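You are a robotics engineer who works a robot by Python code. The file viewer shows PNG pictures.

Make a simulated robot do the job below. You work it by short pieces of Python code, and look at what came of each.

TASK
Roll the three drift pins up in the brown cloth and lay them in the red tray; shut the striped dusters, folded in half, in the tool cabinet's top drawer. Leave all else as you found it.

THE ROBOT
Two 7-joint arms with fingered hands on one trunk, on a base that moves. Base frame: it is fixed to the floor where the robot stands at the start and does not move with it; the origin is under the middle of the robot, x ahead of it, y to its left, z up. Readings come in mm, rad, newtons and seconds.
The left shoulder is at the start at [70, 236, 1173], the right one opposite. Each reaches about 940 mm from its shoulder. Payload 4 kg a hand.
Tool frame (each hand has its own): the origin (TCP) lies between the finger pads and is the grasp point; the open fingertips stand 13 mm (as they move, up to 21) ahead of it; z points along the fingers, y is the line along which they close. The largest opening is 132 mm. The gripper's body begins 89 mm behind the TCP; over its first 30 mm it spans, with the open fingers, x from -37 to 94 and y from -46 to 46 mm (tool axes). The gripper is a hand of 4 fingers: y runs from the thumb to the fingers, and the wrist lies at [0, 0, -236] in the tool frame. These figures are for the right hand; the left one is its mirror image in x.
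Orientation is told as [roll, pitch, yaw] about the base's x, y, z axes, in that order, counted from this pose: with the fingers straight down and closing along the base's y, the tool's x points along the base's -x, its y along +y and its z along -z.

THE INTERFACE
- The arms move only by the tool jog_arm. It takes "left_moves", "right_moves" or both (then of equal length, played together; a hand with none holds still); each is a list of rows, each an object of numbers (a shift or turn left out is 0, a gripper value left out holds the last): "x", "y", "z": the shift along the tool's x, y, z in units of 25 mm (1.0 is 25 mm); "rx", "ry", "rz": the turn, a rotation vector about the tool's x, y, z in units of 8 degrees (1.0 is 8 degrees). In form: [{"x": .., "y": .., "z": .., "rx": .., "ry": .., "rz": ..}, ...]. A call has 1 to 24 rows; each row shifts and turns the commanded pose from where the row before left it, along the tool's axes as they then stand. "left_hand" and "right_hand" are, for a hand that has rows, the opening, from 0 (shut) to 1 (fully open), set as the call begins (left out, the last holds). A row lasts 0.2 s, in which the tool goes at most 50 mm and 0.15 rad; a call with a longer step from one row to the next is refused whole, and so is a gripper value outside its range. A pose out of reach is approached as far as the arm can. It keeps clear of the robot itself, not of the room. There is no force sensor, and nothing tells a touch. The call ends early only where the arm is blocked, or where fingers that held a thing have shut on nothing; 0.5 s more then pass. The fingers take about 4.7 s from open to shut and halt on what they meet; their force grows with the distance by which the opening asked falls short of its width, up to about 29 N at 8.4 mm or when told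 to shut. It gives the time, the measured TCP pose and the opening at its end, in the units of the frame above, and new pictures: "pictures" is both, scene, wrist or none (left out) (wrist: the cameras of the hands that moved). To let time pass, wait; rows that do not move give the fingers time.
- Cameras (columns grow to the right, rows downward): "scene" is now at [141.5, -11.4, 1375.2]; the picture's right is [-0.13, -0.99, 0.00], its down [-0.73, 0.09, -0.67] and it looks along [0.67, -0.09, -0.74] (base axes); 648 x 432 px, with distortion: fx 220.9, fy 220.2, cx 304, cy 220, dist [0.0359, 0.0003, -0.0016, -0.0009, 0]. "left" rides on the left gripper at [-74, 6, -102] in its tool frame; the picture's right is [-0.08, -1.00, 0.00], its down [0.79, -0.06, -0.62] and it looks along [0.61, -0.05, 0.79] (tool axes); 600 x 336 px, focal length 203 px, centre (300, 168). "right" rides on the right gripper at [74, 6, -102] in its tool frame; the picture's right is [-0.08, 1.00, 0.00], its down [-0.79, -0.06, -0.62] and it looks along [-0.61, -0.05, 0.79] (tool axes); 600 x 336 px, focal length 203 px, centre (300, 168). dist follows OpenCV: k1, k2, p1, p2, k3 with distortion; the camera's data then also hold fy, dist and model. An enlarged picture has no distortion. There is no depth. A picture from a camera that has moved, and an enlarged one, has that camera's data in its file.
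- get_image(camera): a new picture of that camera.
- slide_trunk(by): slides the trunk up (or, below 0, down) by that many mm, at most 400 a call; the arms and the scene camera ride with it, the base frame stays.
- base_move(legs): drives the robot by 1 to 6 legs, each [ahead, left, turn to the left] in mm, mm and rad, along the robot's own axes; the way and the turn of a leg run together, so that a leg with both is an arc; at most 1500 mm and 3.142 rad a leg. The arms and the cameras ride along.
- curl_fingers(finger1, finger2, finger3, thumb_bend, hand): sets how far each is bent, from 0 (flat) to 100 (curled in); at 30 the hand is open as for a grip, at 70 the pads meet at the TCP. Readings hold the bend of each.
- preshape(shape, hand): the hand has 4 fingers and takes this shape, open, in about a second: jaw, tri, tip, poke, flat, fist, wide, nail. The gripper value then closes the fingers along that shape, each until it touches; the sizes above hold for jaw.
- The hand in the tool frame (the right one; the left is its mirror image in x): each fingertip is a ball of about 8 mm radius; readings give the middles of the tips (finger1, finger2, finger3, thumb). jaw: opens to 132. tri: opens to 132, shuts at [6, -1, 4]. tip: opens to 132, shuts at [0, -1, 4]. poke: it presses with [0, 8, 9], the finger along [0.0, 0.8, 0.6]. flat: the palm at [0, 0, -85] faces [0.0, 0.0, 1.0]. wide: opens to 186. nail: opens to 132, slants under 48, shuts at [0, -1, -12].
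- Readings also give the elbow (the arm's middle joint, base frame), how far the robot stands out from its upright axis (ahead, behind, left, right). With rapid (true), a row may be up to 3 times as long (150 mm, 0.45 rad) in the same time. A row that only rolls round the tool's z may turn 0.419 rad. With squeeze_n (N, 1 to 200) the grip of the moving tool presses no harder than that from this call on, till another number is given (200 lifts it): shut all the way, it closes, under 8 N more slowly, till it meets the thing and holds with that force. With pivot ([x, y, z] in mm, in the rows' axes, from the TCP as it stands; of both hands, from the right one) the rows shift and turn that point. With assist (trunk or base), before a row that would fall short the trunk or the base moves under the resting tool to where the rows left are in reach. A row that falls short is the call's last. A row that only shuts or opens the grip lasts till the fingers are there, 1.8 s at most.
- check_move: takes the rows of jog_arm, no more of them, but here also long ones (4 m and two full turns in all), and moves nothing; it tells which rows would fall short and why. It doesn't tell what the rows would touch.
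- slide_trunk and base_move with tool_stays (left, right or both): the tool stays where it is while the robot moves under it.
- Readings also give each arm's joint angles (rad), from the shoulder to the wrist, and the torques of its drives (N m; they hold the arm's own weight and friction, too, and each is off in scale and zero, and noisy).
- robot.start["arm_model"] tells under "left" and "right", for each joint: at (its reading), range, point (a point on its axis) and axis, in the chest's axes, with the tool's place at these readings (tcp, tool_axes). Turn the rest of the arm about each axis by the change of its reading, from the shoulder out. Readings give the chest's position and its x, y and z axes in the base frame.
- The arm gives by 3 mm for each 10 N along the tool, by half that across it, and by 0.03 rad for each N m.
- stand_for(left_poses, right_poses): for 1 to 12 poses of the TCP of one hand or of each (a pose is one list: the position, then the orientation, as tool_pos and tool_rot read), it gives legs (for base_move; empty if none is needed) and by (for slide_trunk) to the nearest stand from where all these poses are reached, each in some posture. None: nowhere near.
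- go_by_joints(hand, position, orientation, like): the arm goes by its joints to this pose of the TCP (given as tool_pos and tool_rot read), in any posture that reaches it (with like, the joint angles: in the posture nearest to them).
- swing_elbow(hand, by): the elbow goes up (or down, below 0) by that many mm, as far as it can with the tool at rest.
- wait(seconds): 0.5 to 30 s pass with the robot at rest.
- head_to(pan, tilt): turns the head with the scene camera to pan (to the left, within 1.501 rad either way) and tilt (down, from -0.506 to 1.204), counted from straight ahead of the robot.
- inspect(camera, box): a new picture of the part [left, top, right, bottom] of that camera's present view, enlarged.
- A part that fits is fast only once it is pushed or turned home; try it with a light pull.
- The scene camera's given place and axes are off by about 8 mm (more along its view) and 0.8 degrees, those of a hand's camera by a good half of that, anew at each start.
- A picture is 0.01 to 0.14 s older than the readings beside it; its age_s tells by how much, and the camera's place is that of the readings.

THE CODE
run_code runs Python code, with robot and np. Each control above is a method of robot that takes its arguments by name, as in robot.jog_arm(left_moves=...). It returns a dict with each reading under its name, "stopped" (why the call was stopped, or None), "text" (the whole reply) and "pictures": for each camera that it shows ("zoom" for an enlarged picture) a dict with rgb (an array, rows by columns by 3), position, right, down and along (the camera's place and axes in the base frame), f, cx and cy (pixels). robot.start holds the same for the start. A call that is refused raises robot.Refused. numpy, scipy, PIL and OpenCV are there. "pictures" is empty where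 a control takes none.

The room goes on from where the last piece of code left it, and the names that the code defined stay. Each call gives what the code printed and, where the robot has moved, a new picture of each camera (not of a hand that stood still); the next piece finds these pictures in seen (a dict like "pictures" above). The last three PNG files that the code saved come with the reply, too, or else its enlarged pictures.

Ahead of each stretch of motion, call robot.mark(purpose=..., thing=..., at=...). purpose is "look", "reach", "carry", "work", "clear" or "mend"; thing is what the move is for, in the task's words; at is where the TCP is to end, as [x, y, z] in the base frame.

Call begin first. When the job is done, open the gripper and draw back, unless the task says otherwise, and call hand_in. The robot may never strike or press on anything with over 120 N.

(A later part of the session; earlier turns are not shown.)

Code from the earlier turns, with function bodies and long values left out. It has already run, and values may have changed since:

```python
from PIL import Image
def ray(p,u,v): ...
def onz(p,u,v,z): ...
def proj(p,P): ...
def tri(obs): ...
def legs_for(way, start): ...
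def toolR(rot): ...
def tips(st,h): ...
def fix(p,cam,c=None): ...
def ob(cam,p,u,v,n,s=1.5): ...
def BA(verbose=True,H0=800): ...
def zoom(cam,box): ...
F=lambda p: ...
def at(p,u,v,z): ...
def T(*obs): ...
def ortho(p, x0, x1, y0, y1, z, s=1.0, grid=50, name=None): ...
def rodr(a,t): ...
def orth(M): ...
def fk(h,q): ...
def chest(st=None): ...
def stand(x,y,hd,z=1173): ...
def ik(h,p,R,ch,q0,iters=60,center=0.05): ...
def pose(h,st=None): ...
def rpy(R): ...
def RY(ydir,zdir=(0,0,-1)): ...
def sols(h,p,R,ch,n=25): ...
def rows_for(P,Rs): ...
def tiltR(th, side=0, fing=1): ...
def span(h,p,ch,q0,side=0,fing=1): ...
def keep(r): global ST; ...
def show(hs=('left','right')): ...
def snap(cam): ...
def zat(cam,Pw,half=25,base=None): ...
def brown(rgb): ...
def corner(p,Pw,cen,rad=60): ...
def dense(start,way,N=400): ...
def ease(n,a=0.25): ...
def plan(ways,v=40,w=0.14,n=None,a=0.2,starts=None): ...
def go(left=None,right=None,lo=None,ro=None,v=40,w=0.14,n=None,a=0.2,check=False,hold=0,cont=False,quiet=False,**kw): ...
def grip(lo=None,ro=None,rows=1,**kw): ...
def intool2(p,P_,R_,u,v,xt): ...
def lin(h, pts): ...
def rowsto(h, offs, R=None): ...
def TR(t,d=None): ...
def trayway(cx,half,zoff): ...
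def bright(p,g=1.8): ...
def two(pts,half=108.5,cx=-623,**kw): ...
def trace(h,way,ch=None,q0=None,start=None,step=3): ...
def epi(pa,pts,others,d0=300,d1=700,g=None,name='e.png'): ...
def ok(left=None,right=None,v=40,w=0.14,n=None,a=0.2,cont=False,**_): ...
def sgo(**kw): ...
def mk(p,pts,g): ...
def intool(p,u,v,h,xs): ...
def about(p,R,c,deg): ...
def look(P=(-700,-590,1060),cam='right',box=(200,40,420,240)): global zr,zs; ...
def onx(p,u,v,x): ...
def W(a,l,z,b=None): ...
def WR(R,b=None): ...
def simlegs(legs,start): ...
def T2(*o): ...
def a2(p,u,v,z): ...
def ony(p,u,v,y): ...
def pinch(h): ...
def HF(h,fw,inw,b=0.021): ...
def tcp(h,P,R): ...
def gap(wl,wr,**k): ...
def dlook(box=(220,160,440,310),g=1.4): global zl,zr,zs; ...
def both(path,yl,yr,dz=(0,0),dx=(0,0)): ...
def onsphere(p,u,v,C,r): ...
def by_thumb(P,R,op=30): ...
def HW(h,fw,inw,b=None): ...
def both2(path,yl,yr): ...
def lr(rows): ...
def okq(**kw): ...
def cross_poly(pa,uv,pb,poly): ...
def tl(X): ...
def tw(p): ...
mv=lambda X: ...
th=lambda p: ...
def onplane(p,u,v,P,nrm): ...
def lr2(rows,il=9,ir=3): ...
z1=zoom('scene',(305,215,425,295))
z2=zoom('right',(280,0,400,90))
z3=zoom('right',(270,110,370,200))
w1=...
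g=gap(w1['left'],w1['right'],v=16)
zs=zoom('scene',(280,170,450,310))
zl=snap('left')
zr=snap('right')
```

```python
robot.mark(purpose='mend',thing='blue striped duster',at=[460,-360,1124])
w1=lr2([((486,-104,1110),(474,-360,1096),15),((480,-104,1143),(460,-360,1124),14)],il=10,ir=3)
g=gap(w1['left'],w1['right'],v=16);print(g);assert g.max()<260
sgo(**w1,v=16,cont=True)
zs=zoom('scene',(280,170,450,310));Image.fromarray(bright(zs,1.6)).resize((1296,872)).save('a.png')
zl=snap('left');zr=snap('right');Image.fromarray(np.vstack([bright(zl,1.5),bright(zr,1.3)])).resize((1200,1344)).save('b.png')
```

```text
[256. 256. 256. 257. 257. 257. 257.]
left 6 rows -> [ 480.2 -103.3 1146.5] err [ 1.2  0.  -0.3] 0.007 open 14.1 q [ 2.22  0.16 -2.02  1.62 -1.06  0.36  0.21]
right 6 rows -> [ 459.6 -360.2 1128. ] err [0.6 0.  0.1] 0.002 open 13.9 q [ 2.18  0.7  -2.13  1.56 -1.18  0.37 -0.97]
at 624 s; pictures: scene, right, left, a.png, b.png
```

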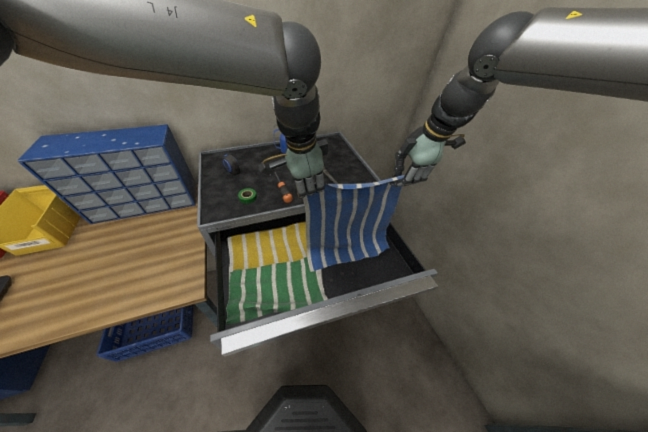

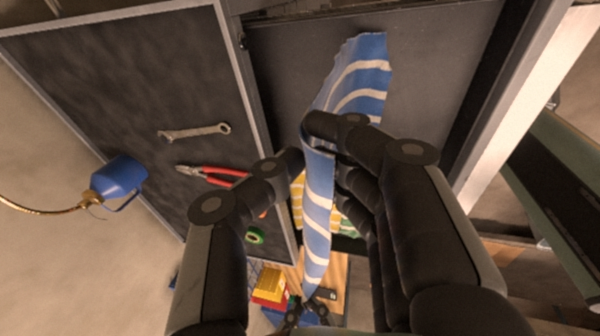

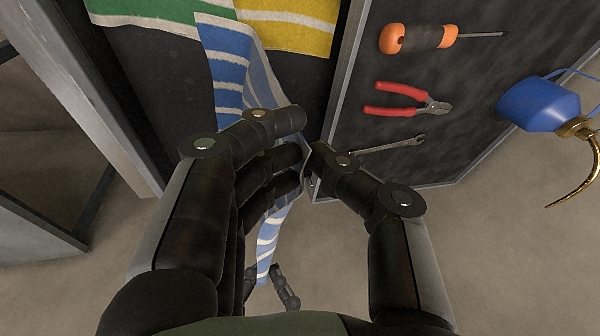

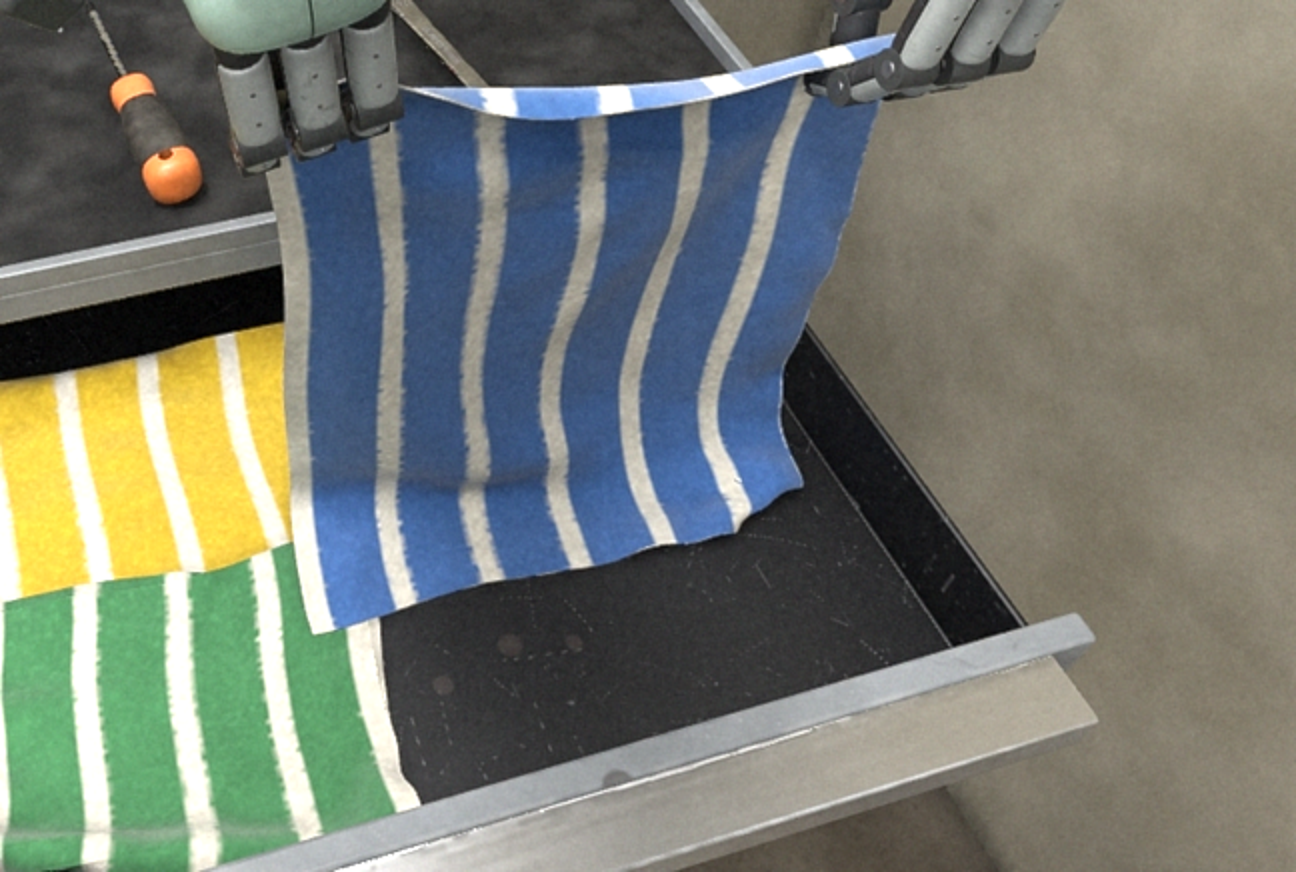

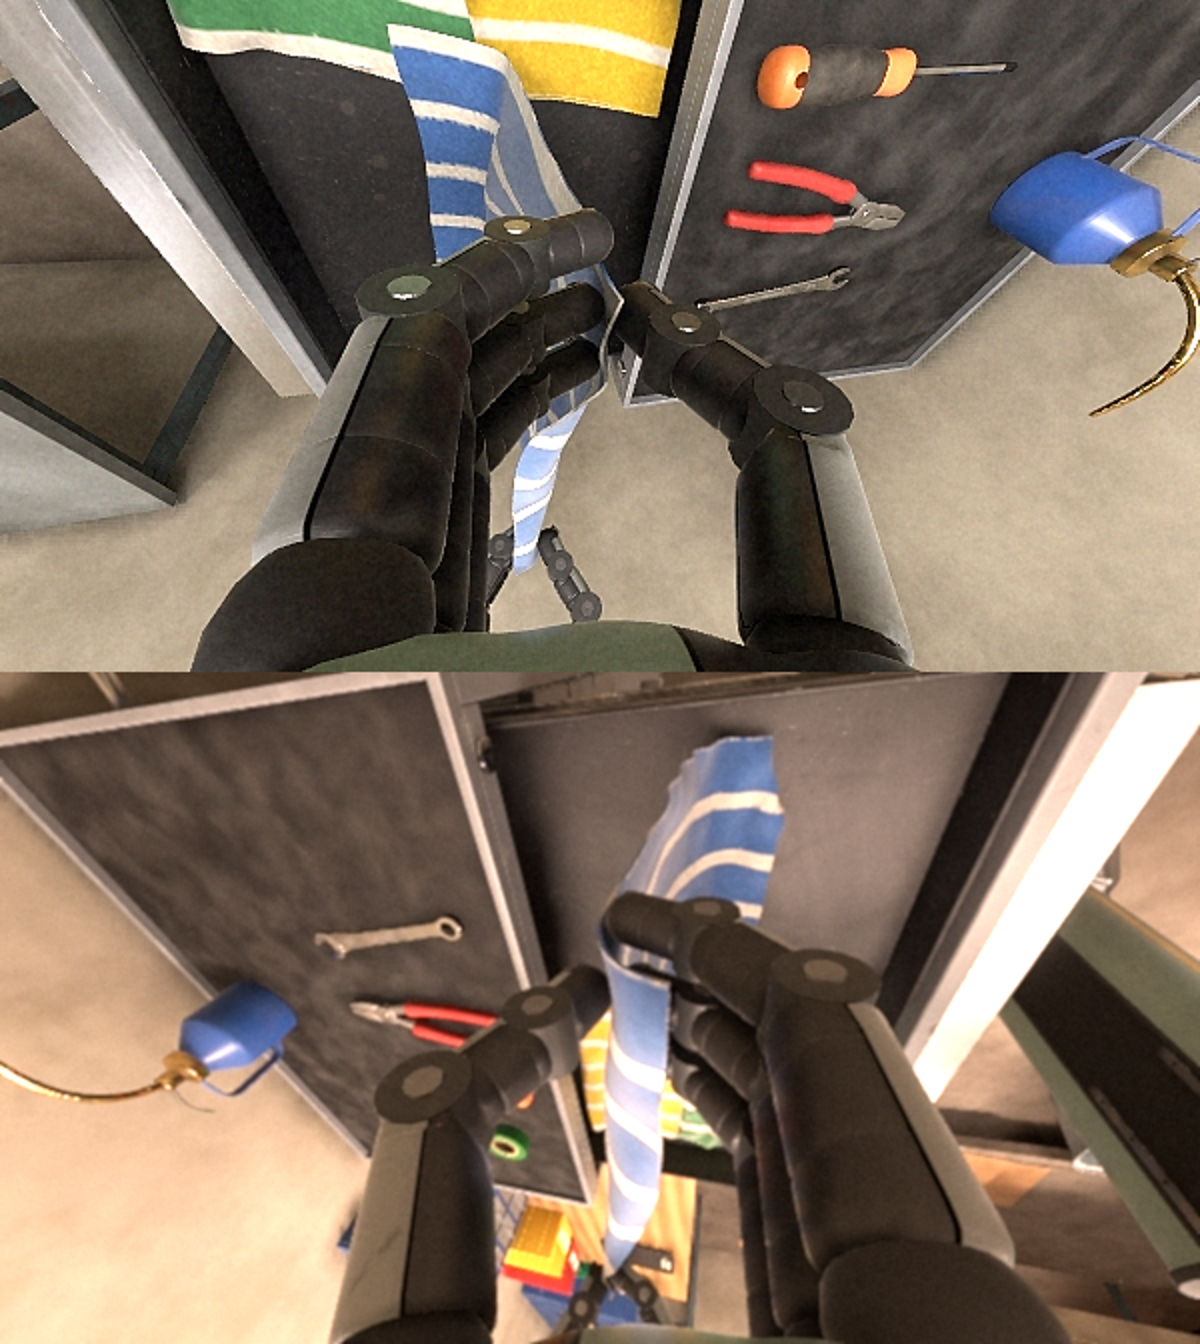

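```python
print('BL',T2((zs,312,634),(zl,388,25)),'BR',T2((zs,803,487),(zr,773,738-672)))
print('hem mid',a2(zs,488,581,855),a2(zs,578,567,855),a2(zs,665,544,855),a2(zs,740,530,855))
print('touch R',a2(zr,722,738-672,860),'touch L',a2(zl,500,50,868),a2(zs,291,505,868))
```

```text
BL (array([388.14 , -94.737, 858.086]), array([2.7, 2.7])) BR (array([ 399.488, -386.517,  860.015]), array([0.7, 0.7]))
hem mid [ 393.6 -193.9  855. ] [ 388.3 -244.5  855. ] [ 388.6 -297.   855. ] [ 385.4 -341.4  855. ]
touch R [ 435.3 -388.3  860. ] touch L [ 462.6 -105.1  868. ] [ 461.8 -102.1  868. ]
at 624 s; pictures: none, as the robot has not moved
```

```python
robot.mark(purpose='work',thing='blue striped duster',at=[412,-360,881])
w1=lr2([((524,-104,1092),(510,-359,1072),16),((554,-104,1048),(550,-359,1024),18)],il=10,ir=3)
g=gap(w1['left'],w1['right'],v=16);print(g);assert g.max()<260
sgo(**w1,v=16,cont=True)
za=zoom('scene',(280,170,450,310))
w1=lr2([((538,-104,1026),(538,-359,1003),20),((488,-104,986),(495,-359,966),25)],il=9,ir=3)
sgo(**w1,v=16,cont=True)
zs=zoom('scene',(280,170,450,310));Image.fromarray(np.vstack([bright(za,1.6),bright(zs,1.6)])).resize((972,1308)).save('a.png')
zl=snap('left');zr=snap('right');Image.fromarray(np.vstack([bright(zl,1.5),bright(zr,1.3)])).resize((1200,1344)).save('b.png')
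```

```text
[257. 257. 257. 257. 256. 256. 256. 256. 256. 256. 256.]
left 10 rows -> [ 554.2 -103.9 1051. ] err [ 1.4 -0.6 -0.8] 0.002 open 14.1 q [ 2.04  0.11 -2.17  1.46 -0.92  0.19  0.11]
right 10 rows -> [ 549.9 -359.1 1028.6] err [1.1 0.1 0.8] 0.003 open 13.9 q [ 1.92  0.53 -2.17  1.26 -0.94  0.3  -1.01]
left 7 rows -> [ 487.6 -102.9  989.3] err [ 1.3  0.5 -0.3] 0.003 open 14.1 q [ 1.99  0.06 -2.18  1.72 -0.94 -0.13  0.36]
right 7 rows -> [ 493.7 -359.   969.9] err [0.4 0.2 0.3] 0.002 open 13.9 q [ 1.86  0.78 -2.16  1.63 -0.78 -0.02 -0.96]
at 629 s; pictures: scene, right, left, a.png, b.png
```

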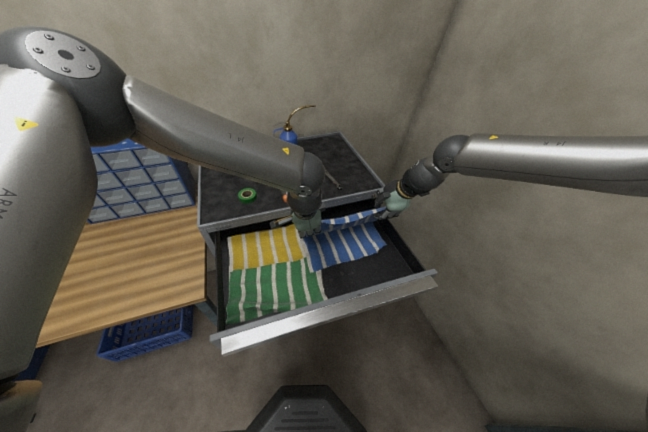

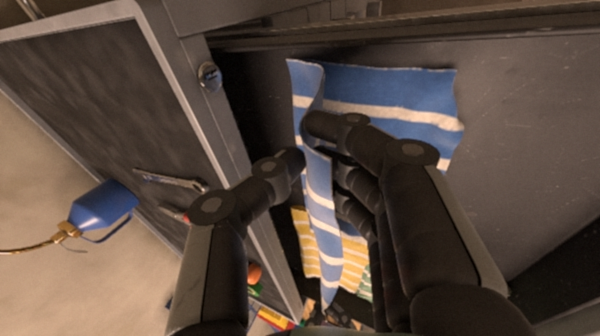

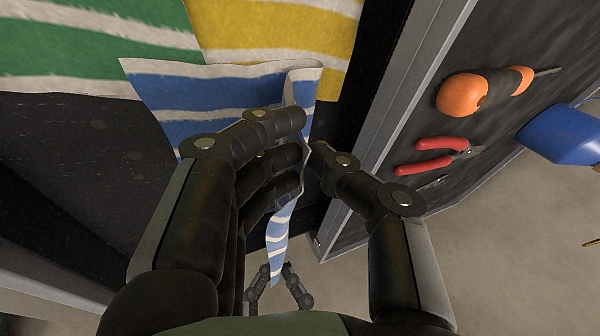

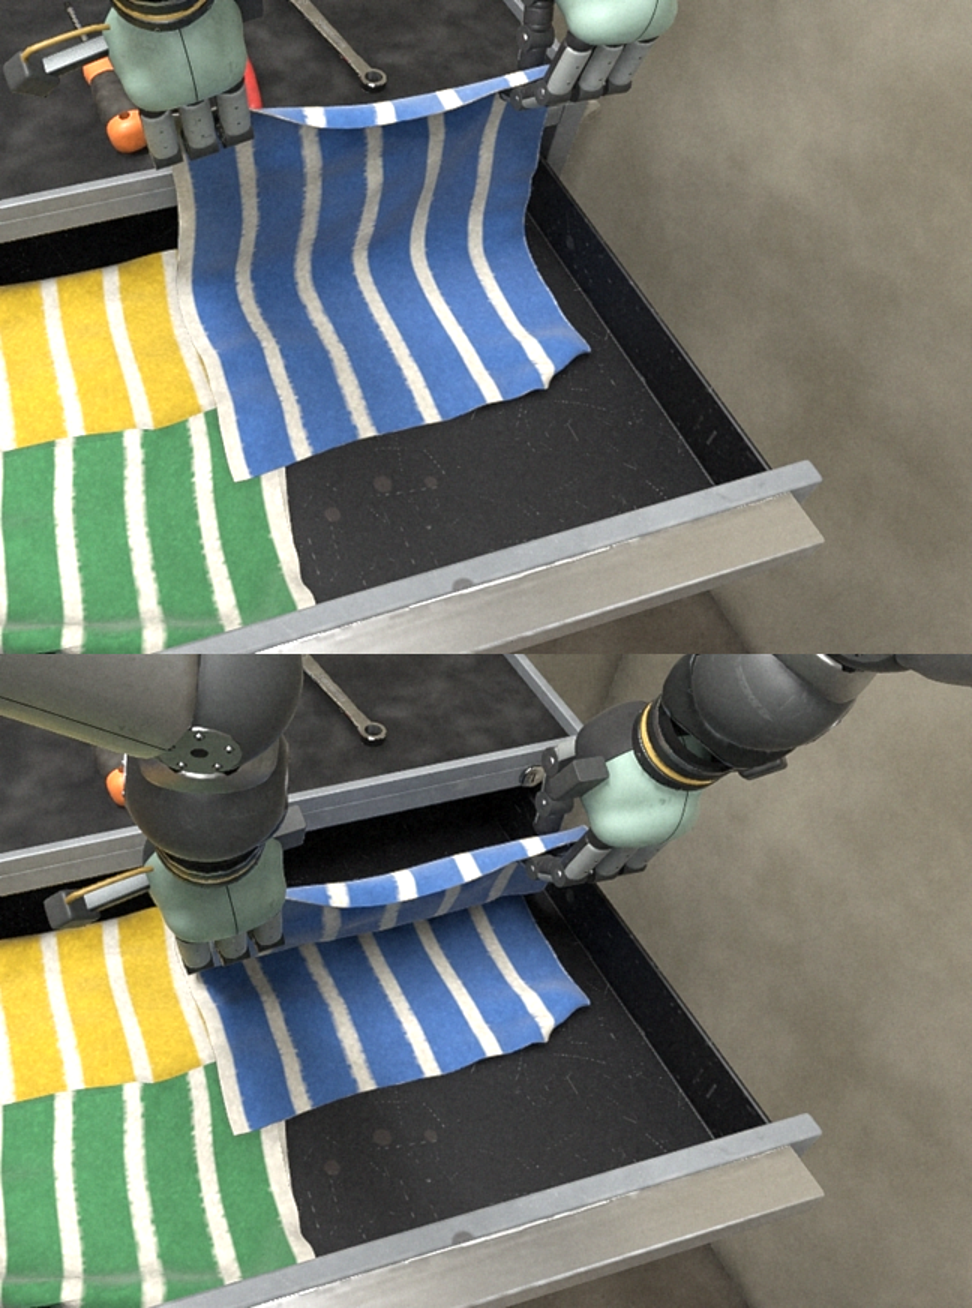

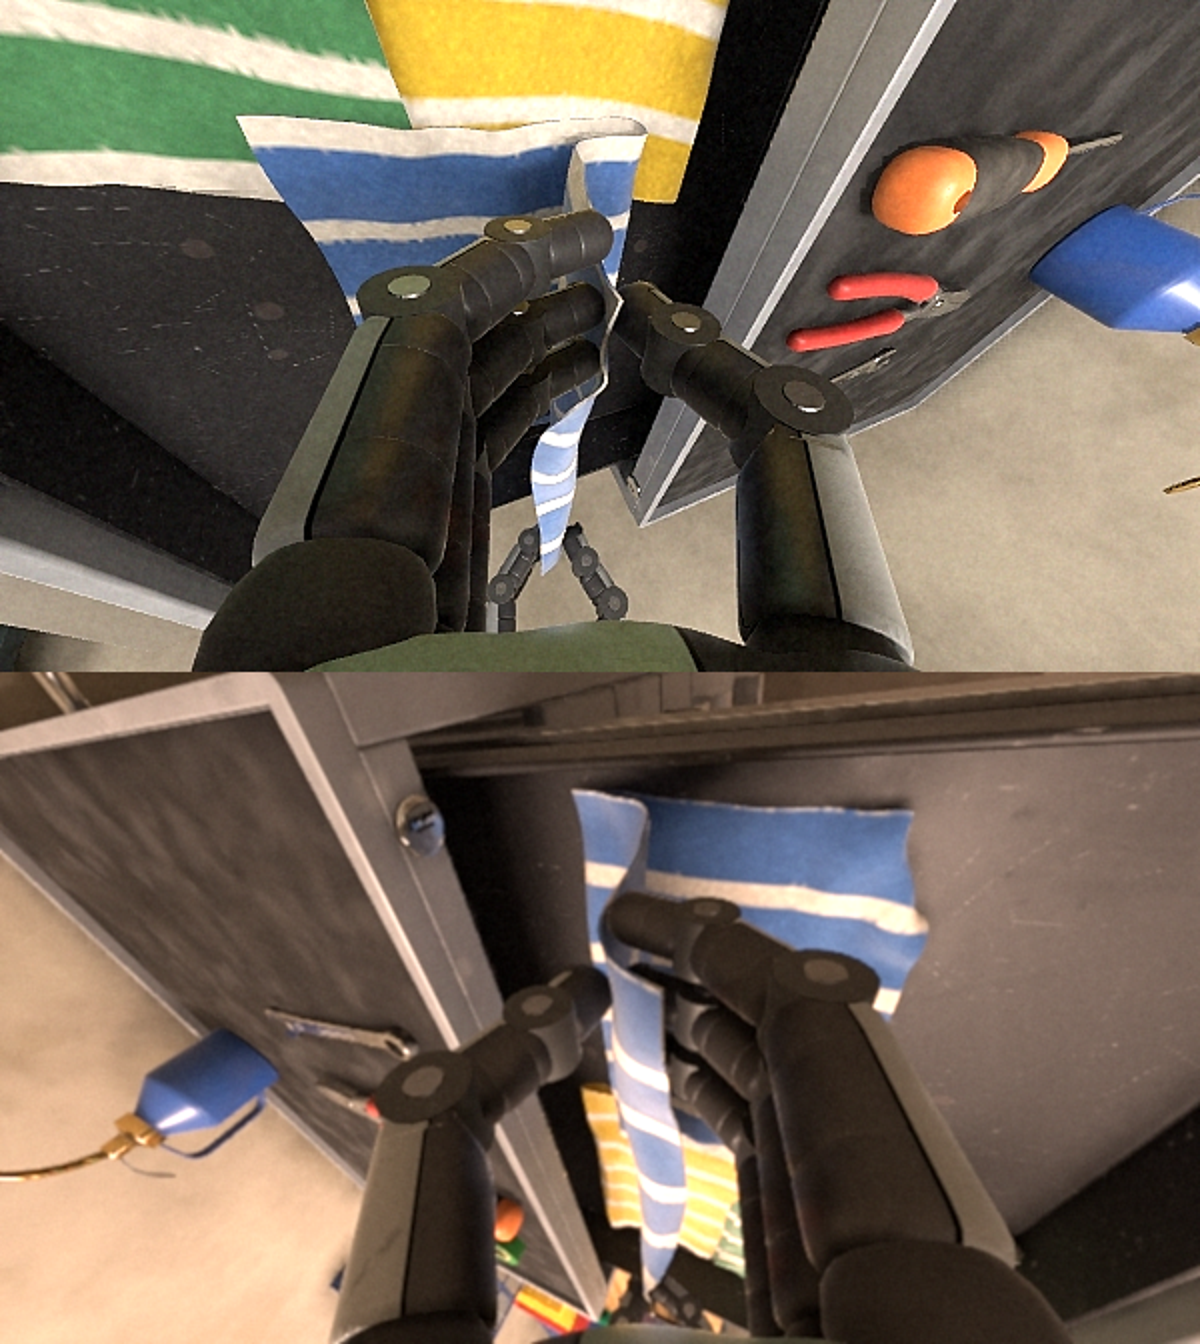

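```python
print('fold L',a2(zl,647,135,870),'hem L',a2(zl,237,117,860),'fold R',a2(zr,572,789-672,863),'hem R',a2(zr,912,811-672,857),'wall floor',a2(zr,800,755-672,853))
w1=lr2([((445,-104,940),(456,-358,925),31),((420,-103,911),(434,-358,900),36),((402,-103,893),(420,-358,884),39)],il=8,ir=3)
g=gap(w1['left'],w1['right'],v=16);print(g);assert g.max()<260
sgo(**w1,v=15,cont=True)
zs=zoom('scene',(280,190,430,300));Image.fromarray(bright(zs,1.6)).resize((1296,872)).save('a.png')
zl=snap('left');zr=snap('right');Image.fromarray(np.vstack([bright(zl,1.5),bright(zr,1.3)])).resize((1200,1344)).save('b.png')
```

```text
fold L [ 562.9 -100.1  870. ] hem L [387.6 -93.4 860. ] fold R [ 560.1 -392.9  863. ] hem R [ 415.5 -383.2  857. ] wall floor [ 459.3 -402.5  853. ]
[256. 256. 255. 255. 255. 255. 255. 256. 256. 256.]
left 10 rows -> [ 401.4 -103.   895.7] err [ 1.9 -0.4 -0.4] 0.005 open 14.1 q [ 1.71 -0.19 -2.21  1.81 -1.26 -0.62  0.82]
right 10 rows -> [ 418.5 -358.5  887.1] err [ 1.  -0.3 -0. ] 0.005 open 13.9 q [ 1.55  1.09 -2.13  1.92 -0.35 -0.44 -1.26]
at 632 s; pictures: scene, right, left, a.png, b.png
```

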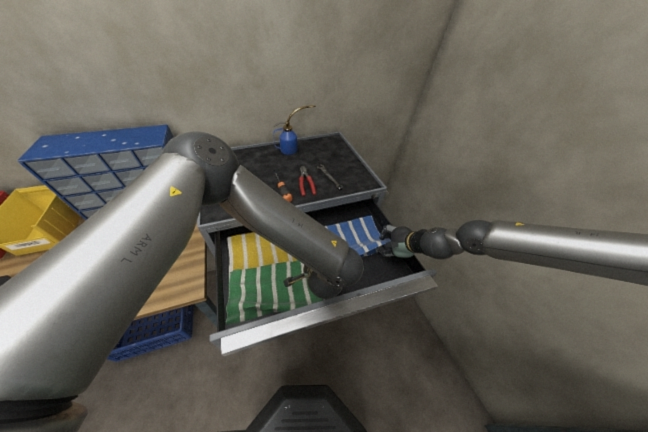

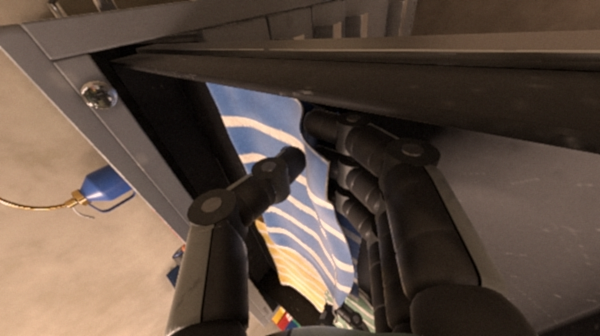

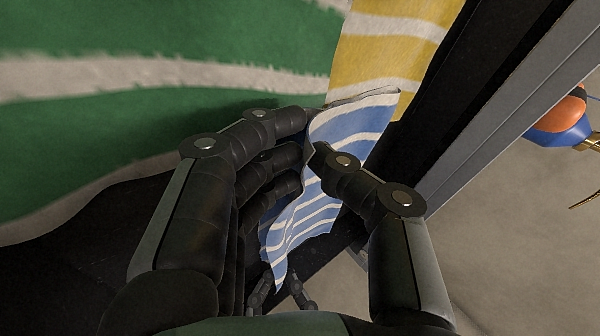

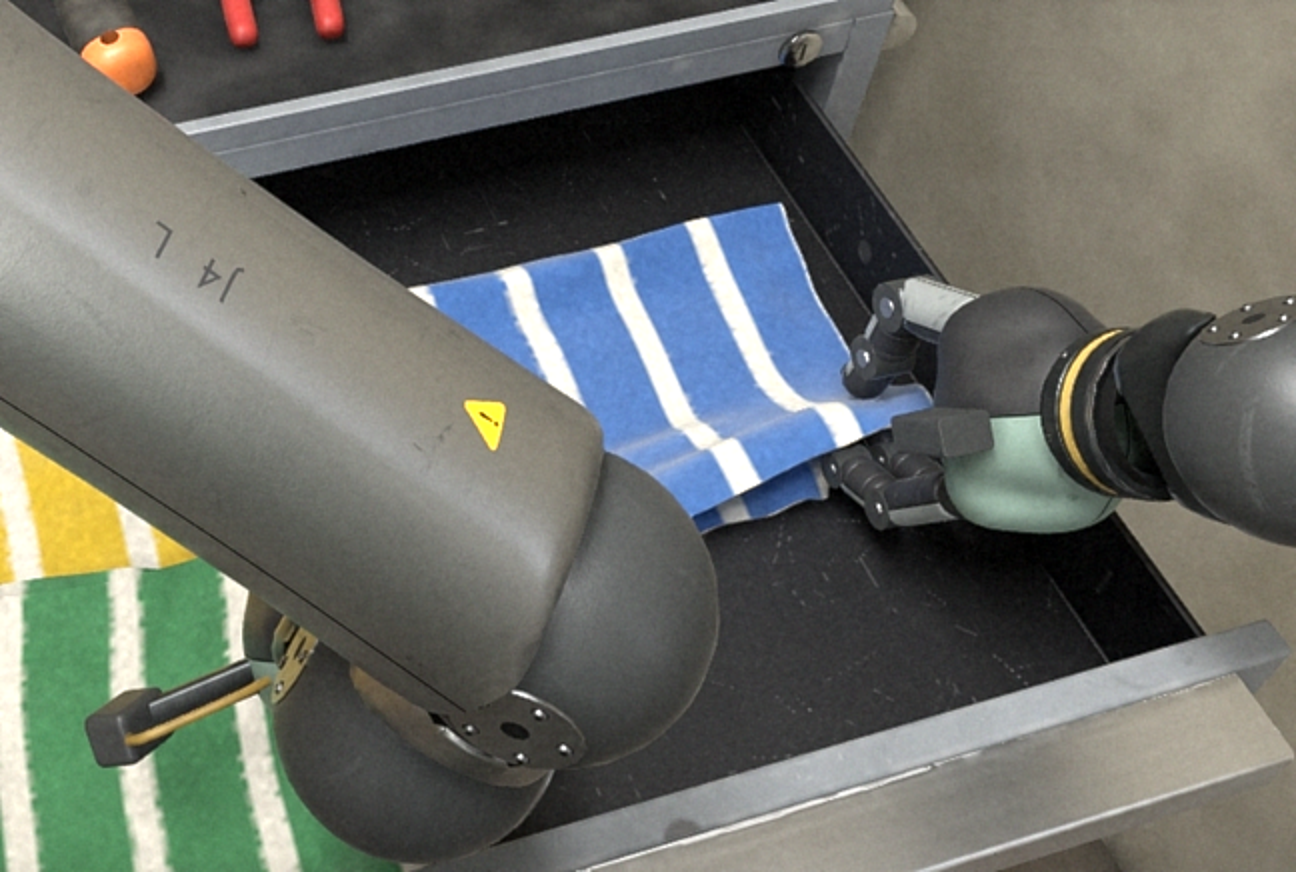

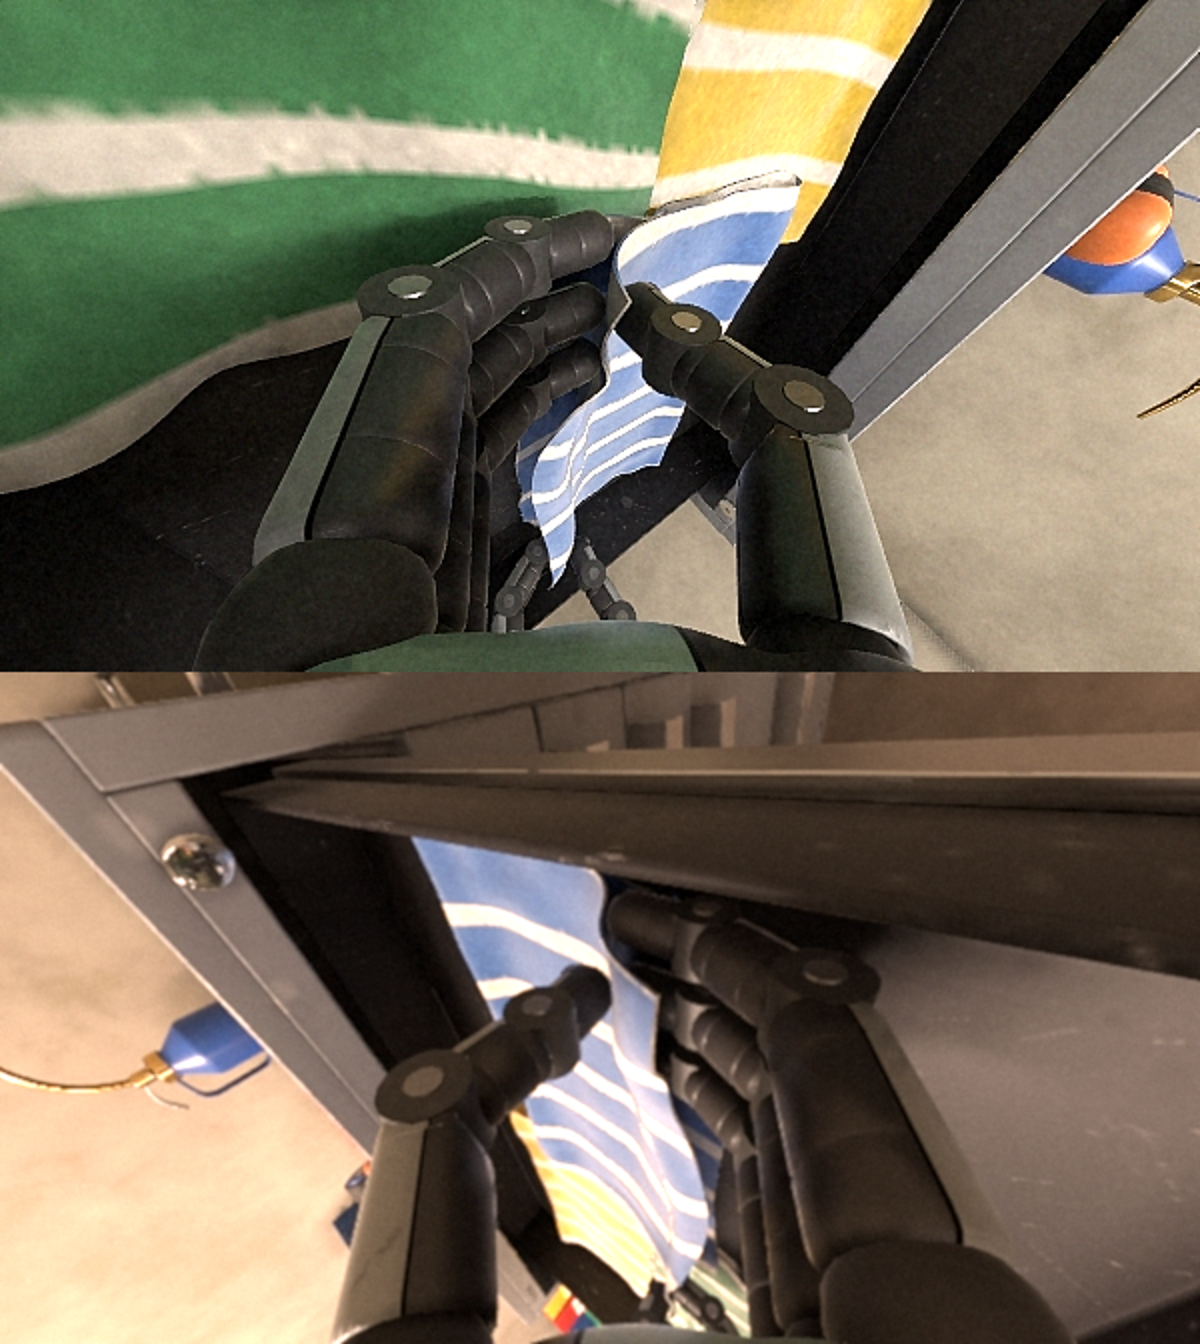

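```python
robot.mark(purpose='clear',thing='blue striped duster',at=[340,-350,1030])
sgo(**lr2([((400,-103,896),(418,-358,887),39)],il=8,ir=3),n=3,lo=22,ro=22,cont=True)
sgo(**lr2([((378,-103,901),(392,-358,893),38),((355,-100,925),(364,-356,918),34),((340,-70,1030),(340,-345,1030),20)],il=8,ir=3),v=20,cont=True)
zs=zoom('scene',(210,190,440,320));Image.fromarray(bright(zs,1.5)).resize((1296,872)).save('a.png')
zl=snap('left');zr=snap('right');Image.fromarray(np.vstack([bright(zl,1.5),bright(zr,1.3)])).resize((1200,1344)).save('b.png')
```

```text
left 3 rows -> [ 399.  -102.4  899.1] err [1.5 0.2 0. ] 0.005 open 22.7 q [ 1.72 -0.19 -2.2   1.82 -1.27 -0.61  0.83]
right 3 rows -> [ 416.4 -357.6  890.2] err [0.9 0.6 0.1] 0.005 open 22.1 q [ 1.56  1.1  -2.12  1.94 -0.36 -0.44 -1.26]
left 11 rows -> [ 339.7  -69.3 1032.9] err [ 1.1  0.2 -0.8] 0.004 open 22.9 q [ 2.07  0.1  -1.93  2.14 -1.18 -0.09  0.73]
right 11 rows -> [ 339.4 -345.2 1034.1] err [0.8 0.  0.3] 0.006 open 22.1 q [ 1.99  1.13 -1.97  2.14 -1.17 -0.06 -0.83]
at 635 s; pictures: scene, right, left, a.png, b.png
```

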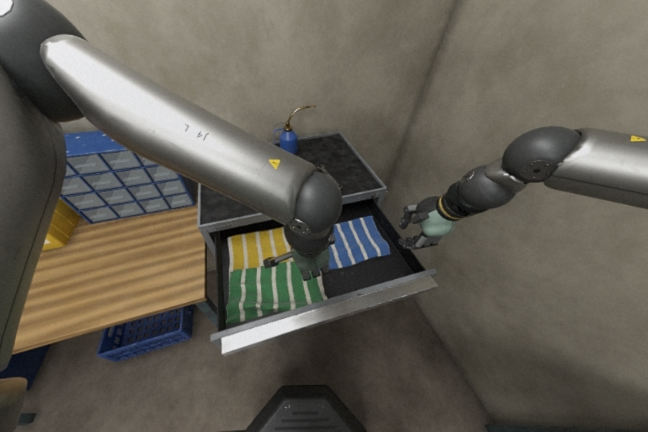

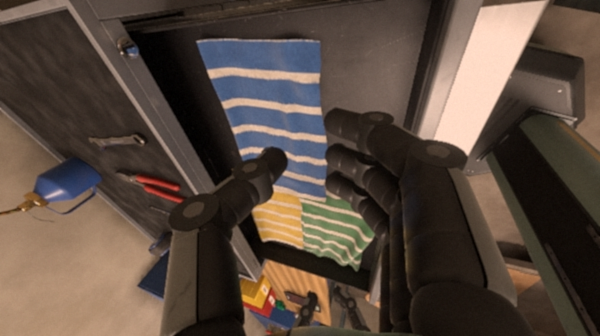

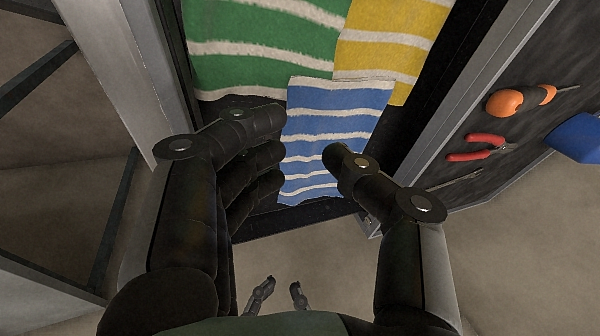

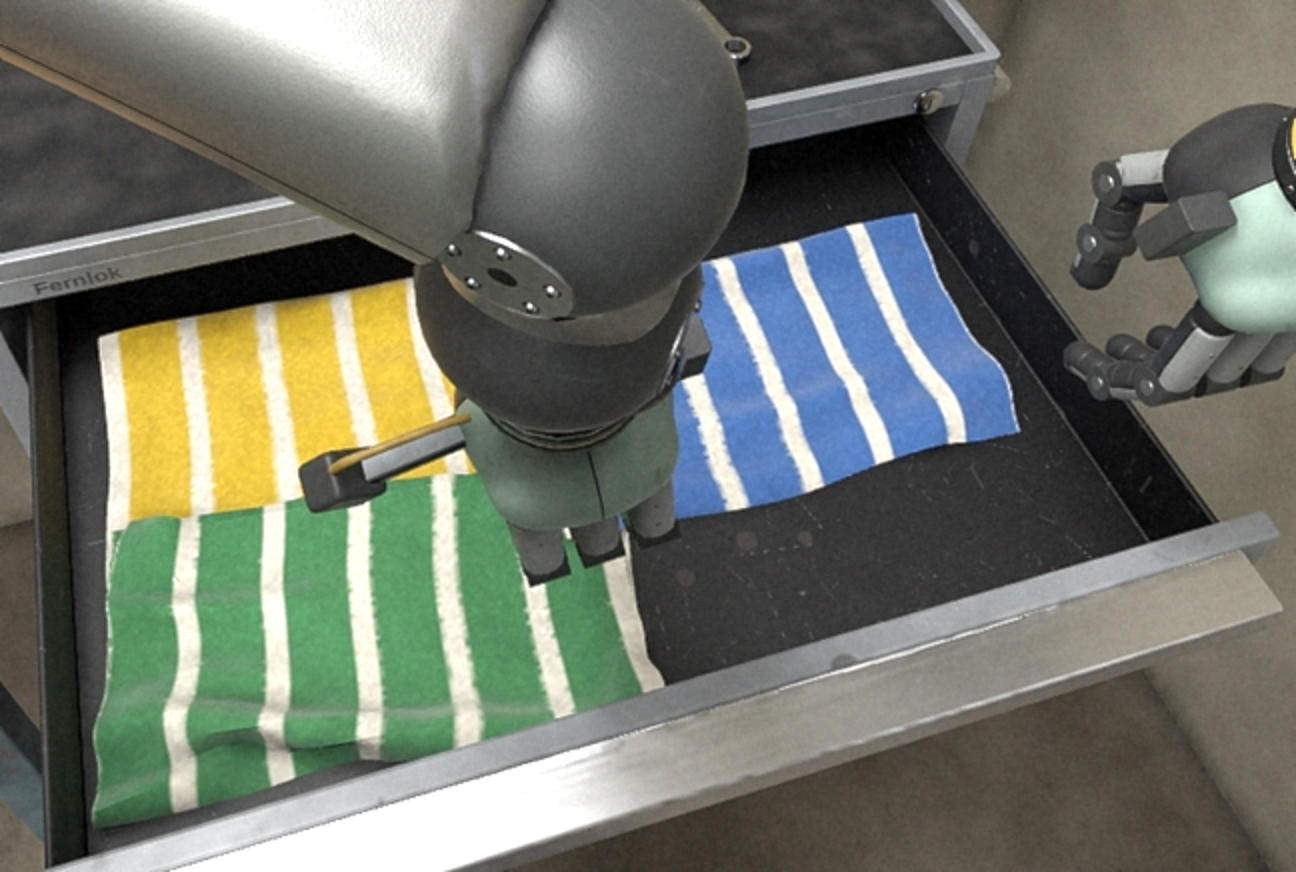

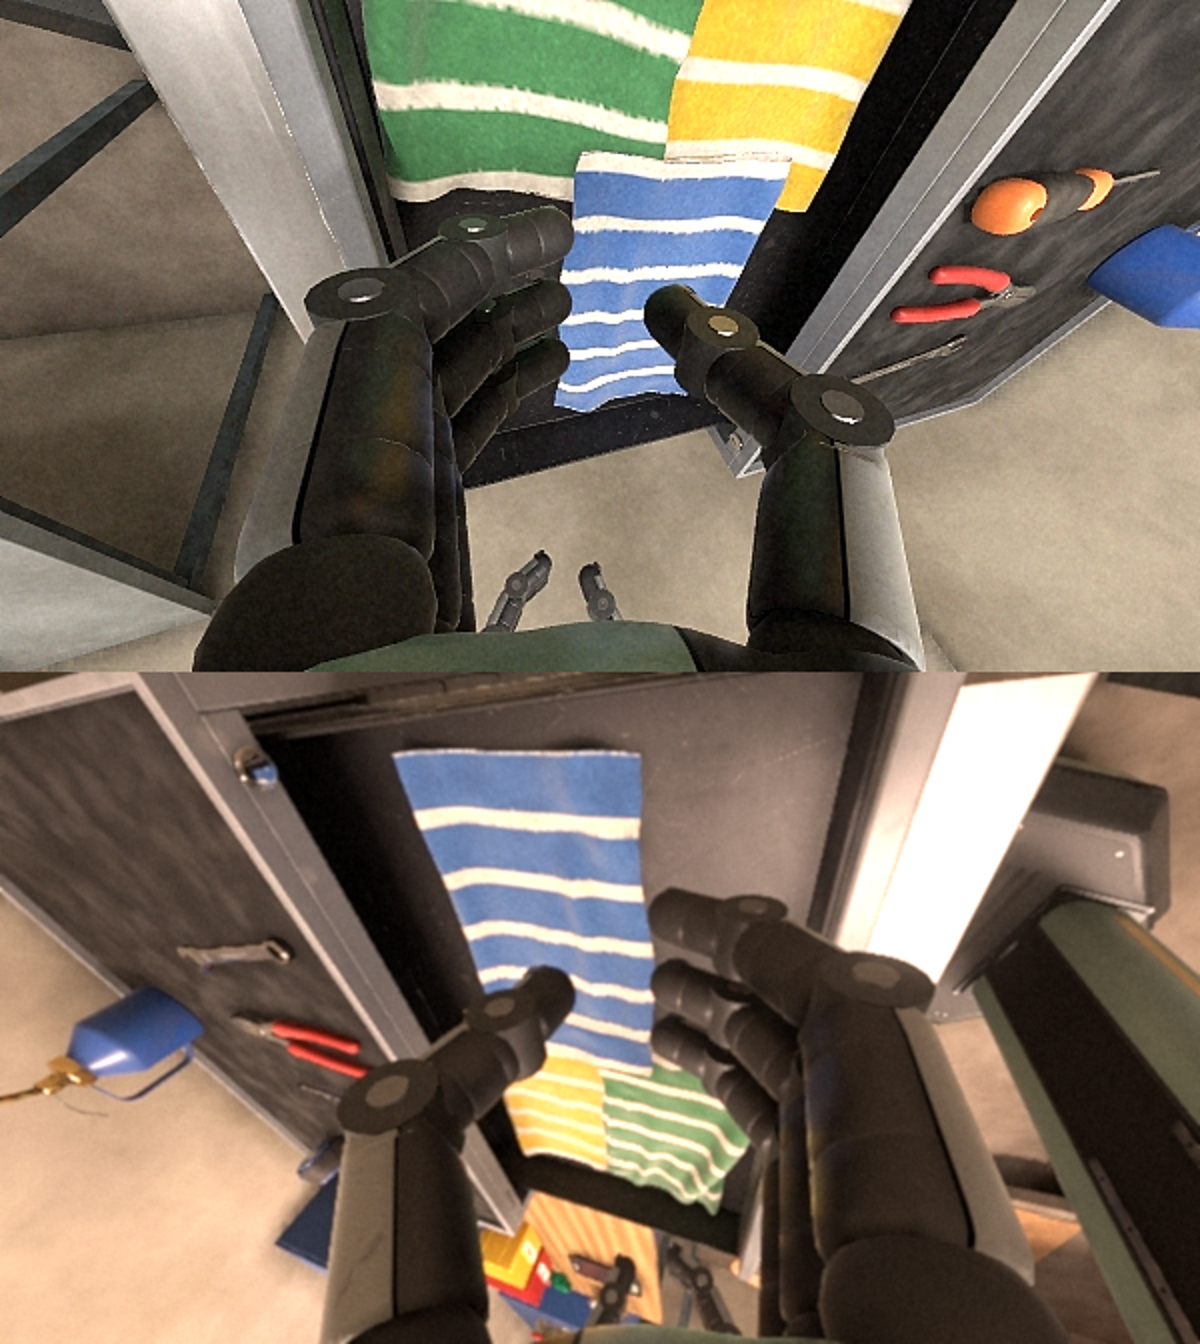

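```python
print('blue top R corner',a2(zs,1018,432,860),'lower R corner (earlier)',at(za,590/1.5,351/1.5,857).round(0),'fold R',a2(zs,915,213,863))
print('blue L: top',a2(zl,580,153,866),'fold',a2(zl,790,159,870))
print('handle front (left cam)',a2(zl,135,60,929),a2(zl,310,342,929),'(right cam)',a2(zr,1090,676-672,929),a2(zr,937,982-672,929),'(scene)',a2(zs,1282,607,929),a2(zs,600,815,929))
print('cab edge (left cam)',a2(zl,1120,0,970),a2(zl,850,330,970))
Hl=lambda f: HF('left',f,0,0.003)
way=[((215,-85,985),Hl(18)),((165,-90,945),Hl(18)),((165,-90,913),Hl(20)),((350,-90,913),Hl(33)),((528,-90,915),Hl(42))]
print(okq(left=way));trace('left',way)
```

```text
blue top R corner [ 375.  -376.2  860. ] lower R corner (earlier) [ 415. -386.  857.] fold R [ 554.4 -398.6  863. ]
blue L: top [381.8 -90.7 866. ] fold [546.4 -95.3 870. ]
handle front (left cam) [215.5 -34.6 929. ] [ 219.1 -162.   929. ] (right cam) [ 218.2 -407.   929. ] [ 214.6 -291.8  929. ] (scene) [ 215.2 -406.4  929. ] [214.2 -54.  929. ]
cab edge (left cam) [585.2  15.2 970. ] [ 579.9 -186.2  970. ]
(False, 'CHECK: ["left hand would fall short: row 6 (row 6: the arm would meet the robot\'s body; short by 17.0 mm and 0.0 rad; another posture of the arm reaches the last pose; with assist the robot looks for a place from which the rows ar')
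left worst 0.0 margin 0.0 q [ 1.54  0.03 -1.97  1.46 -1.29 -0.71  0.18] elbow [ 370.  160. 1277.]
at 635 s; pictures: scene
```

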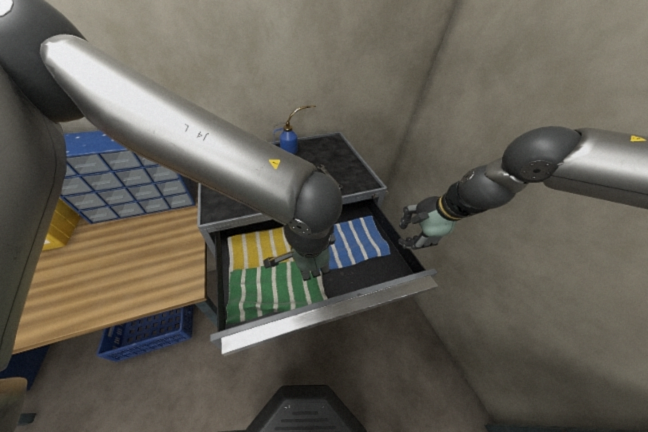

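```python
z1=zoom('scene',(360,208,405,262));Image.fromarray(bright(z1,1.6)).resize((1296,872)).save('a.png')
z2=zoom('right',(190,20,340,90));z3=zoom('left',(265,60,410,215))
Image.fromarray(np.vstack([bright(z2,1.3),bright(z3,1.4)])).resize((1200,1344)).save('b.png')
```

```text
at 635 s; pictures: a.png, b.png
```

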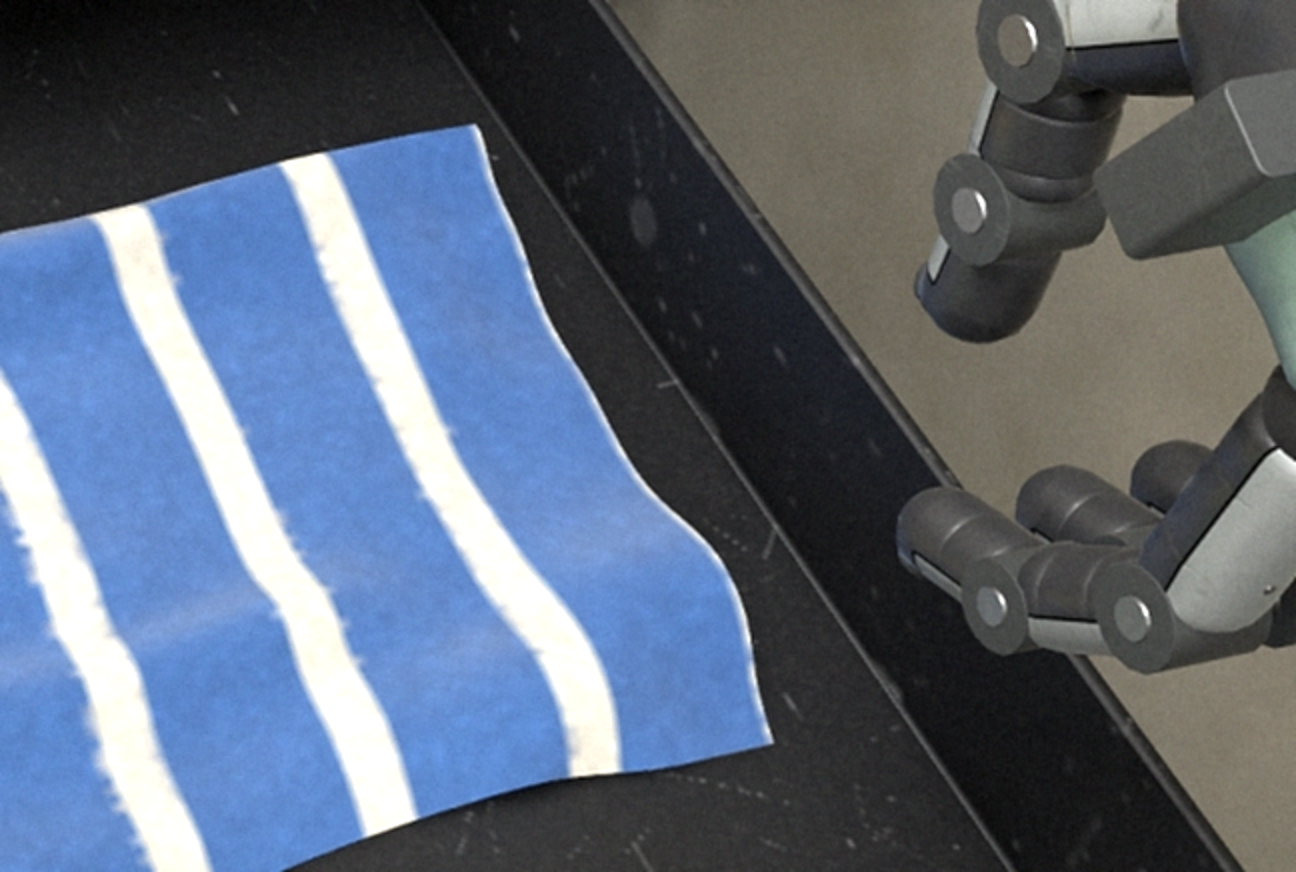

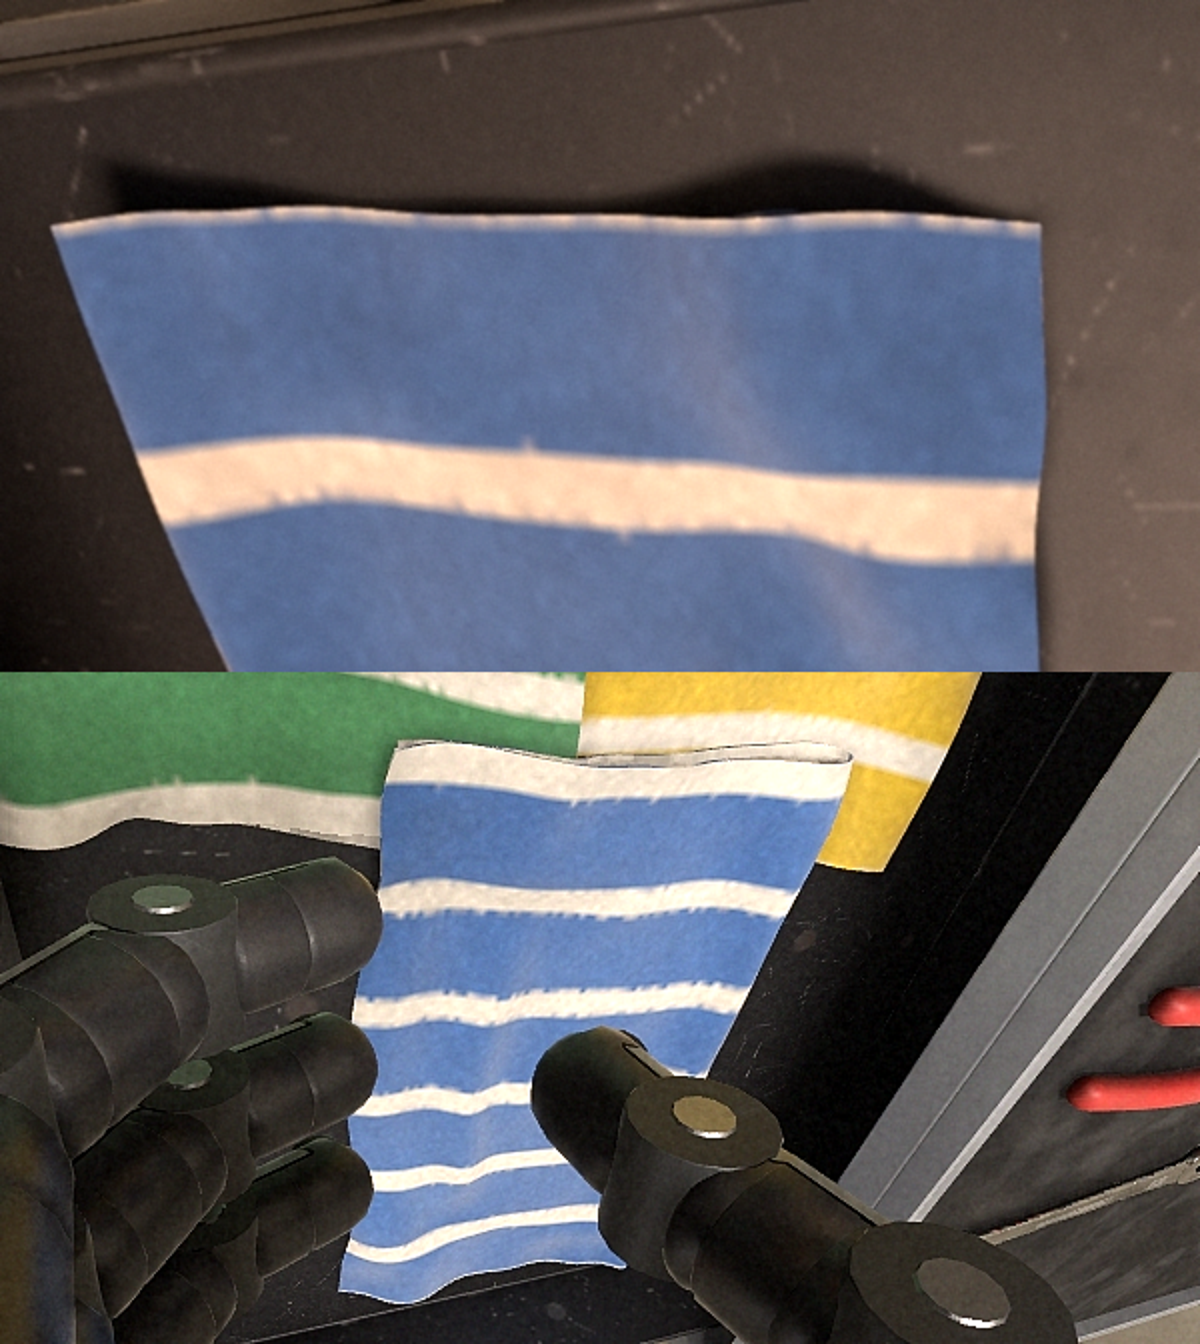

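```python
for h,y in (('left',-90),('left',-130),('right',-170),('right',-220)):
  for f0 in (5,12):
    Hh=lambda f: HF(h,f,0,0.003)
    way=[((225,y,990),Hh(f0)),((166,y,950),Hh(f0)),((166,y,913),Hh(f0)),((350,y,913),Hh(28)),((528,y,915),Hh(42))]
    print(h,y,f0,okq(**{h:way}))
```

```text
left -90 5 (True, '')
left -90 12 (True, '')
left -130 5 (True, '')
left -130 12 (True, '')
right -170 5 (False, "CHECK: ['right hand would fall short: row 8, 9 (row 8: joint 4, 5 at its end (1 is at the shoulder); short by 6.0 mm and 0.0 rad; another posture of the arm reaches the last pose; with assist the robot looks for a place from which")
right -170 12 (False, "CHECK: ['right hand would fall short: row 7, 8, 9 (row 7: joint 4, 5 at its end (1 is at the shoulder); short by 19.0 mm and 0.017 rad; another posture of the arm reaches the last pose; with assist the robot looks for a place from")
right -220 5 (False, "CHECK: ['right hand would fall short: row 7 (row 7: joint 4, 5 at its end (1 is at the shoulder); short by 20.0 mm and 0.0 rad; another posture of the arm reaches the last pose; with assist the robot looks for a place from which t")
right -220 12 (False, "CHECK: ['right hand would fall short: row 6, 7 (row 6: joint 4, 5 at its end (1 is at the shoulder); short by 18.0 mm and 0.017 rad; another posture of the arm reaches the last pose; with assist the robot looks for a place from wh")
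at 635 s; pictures: scene
```

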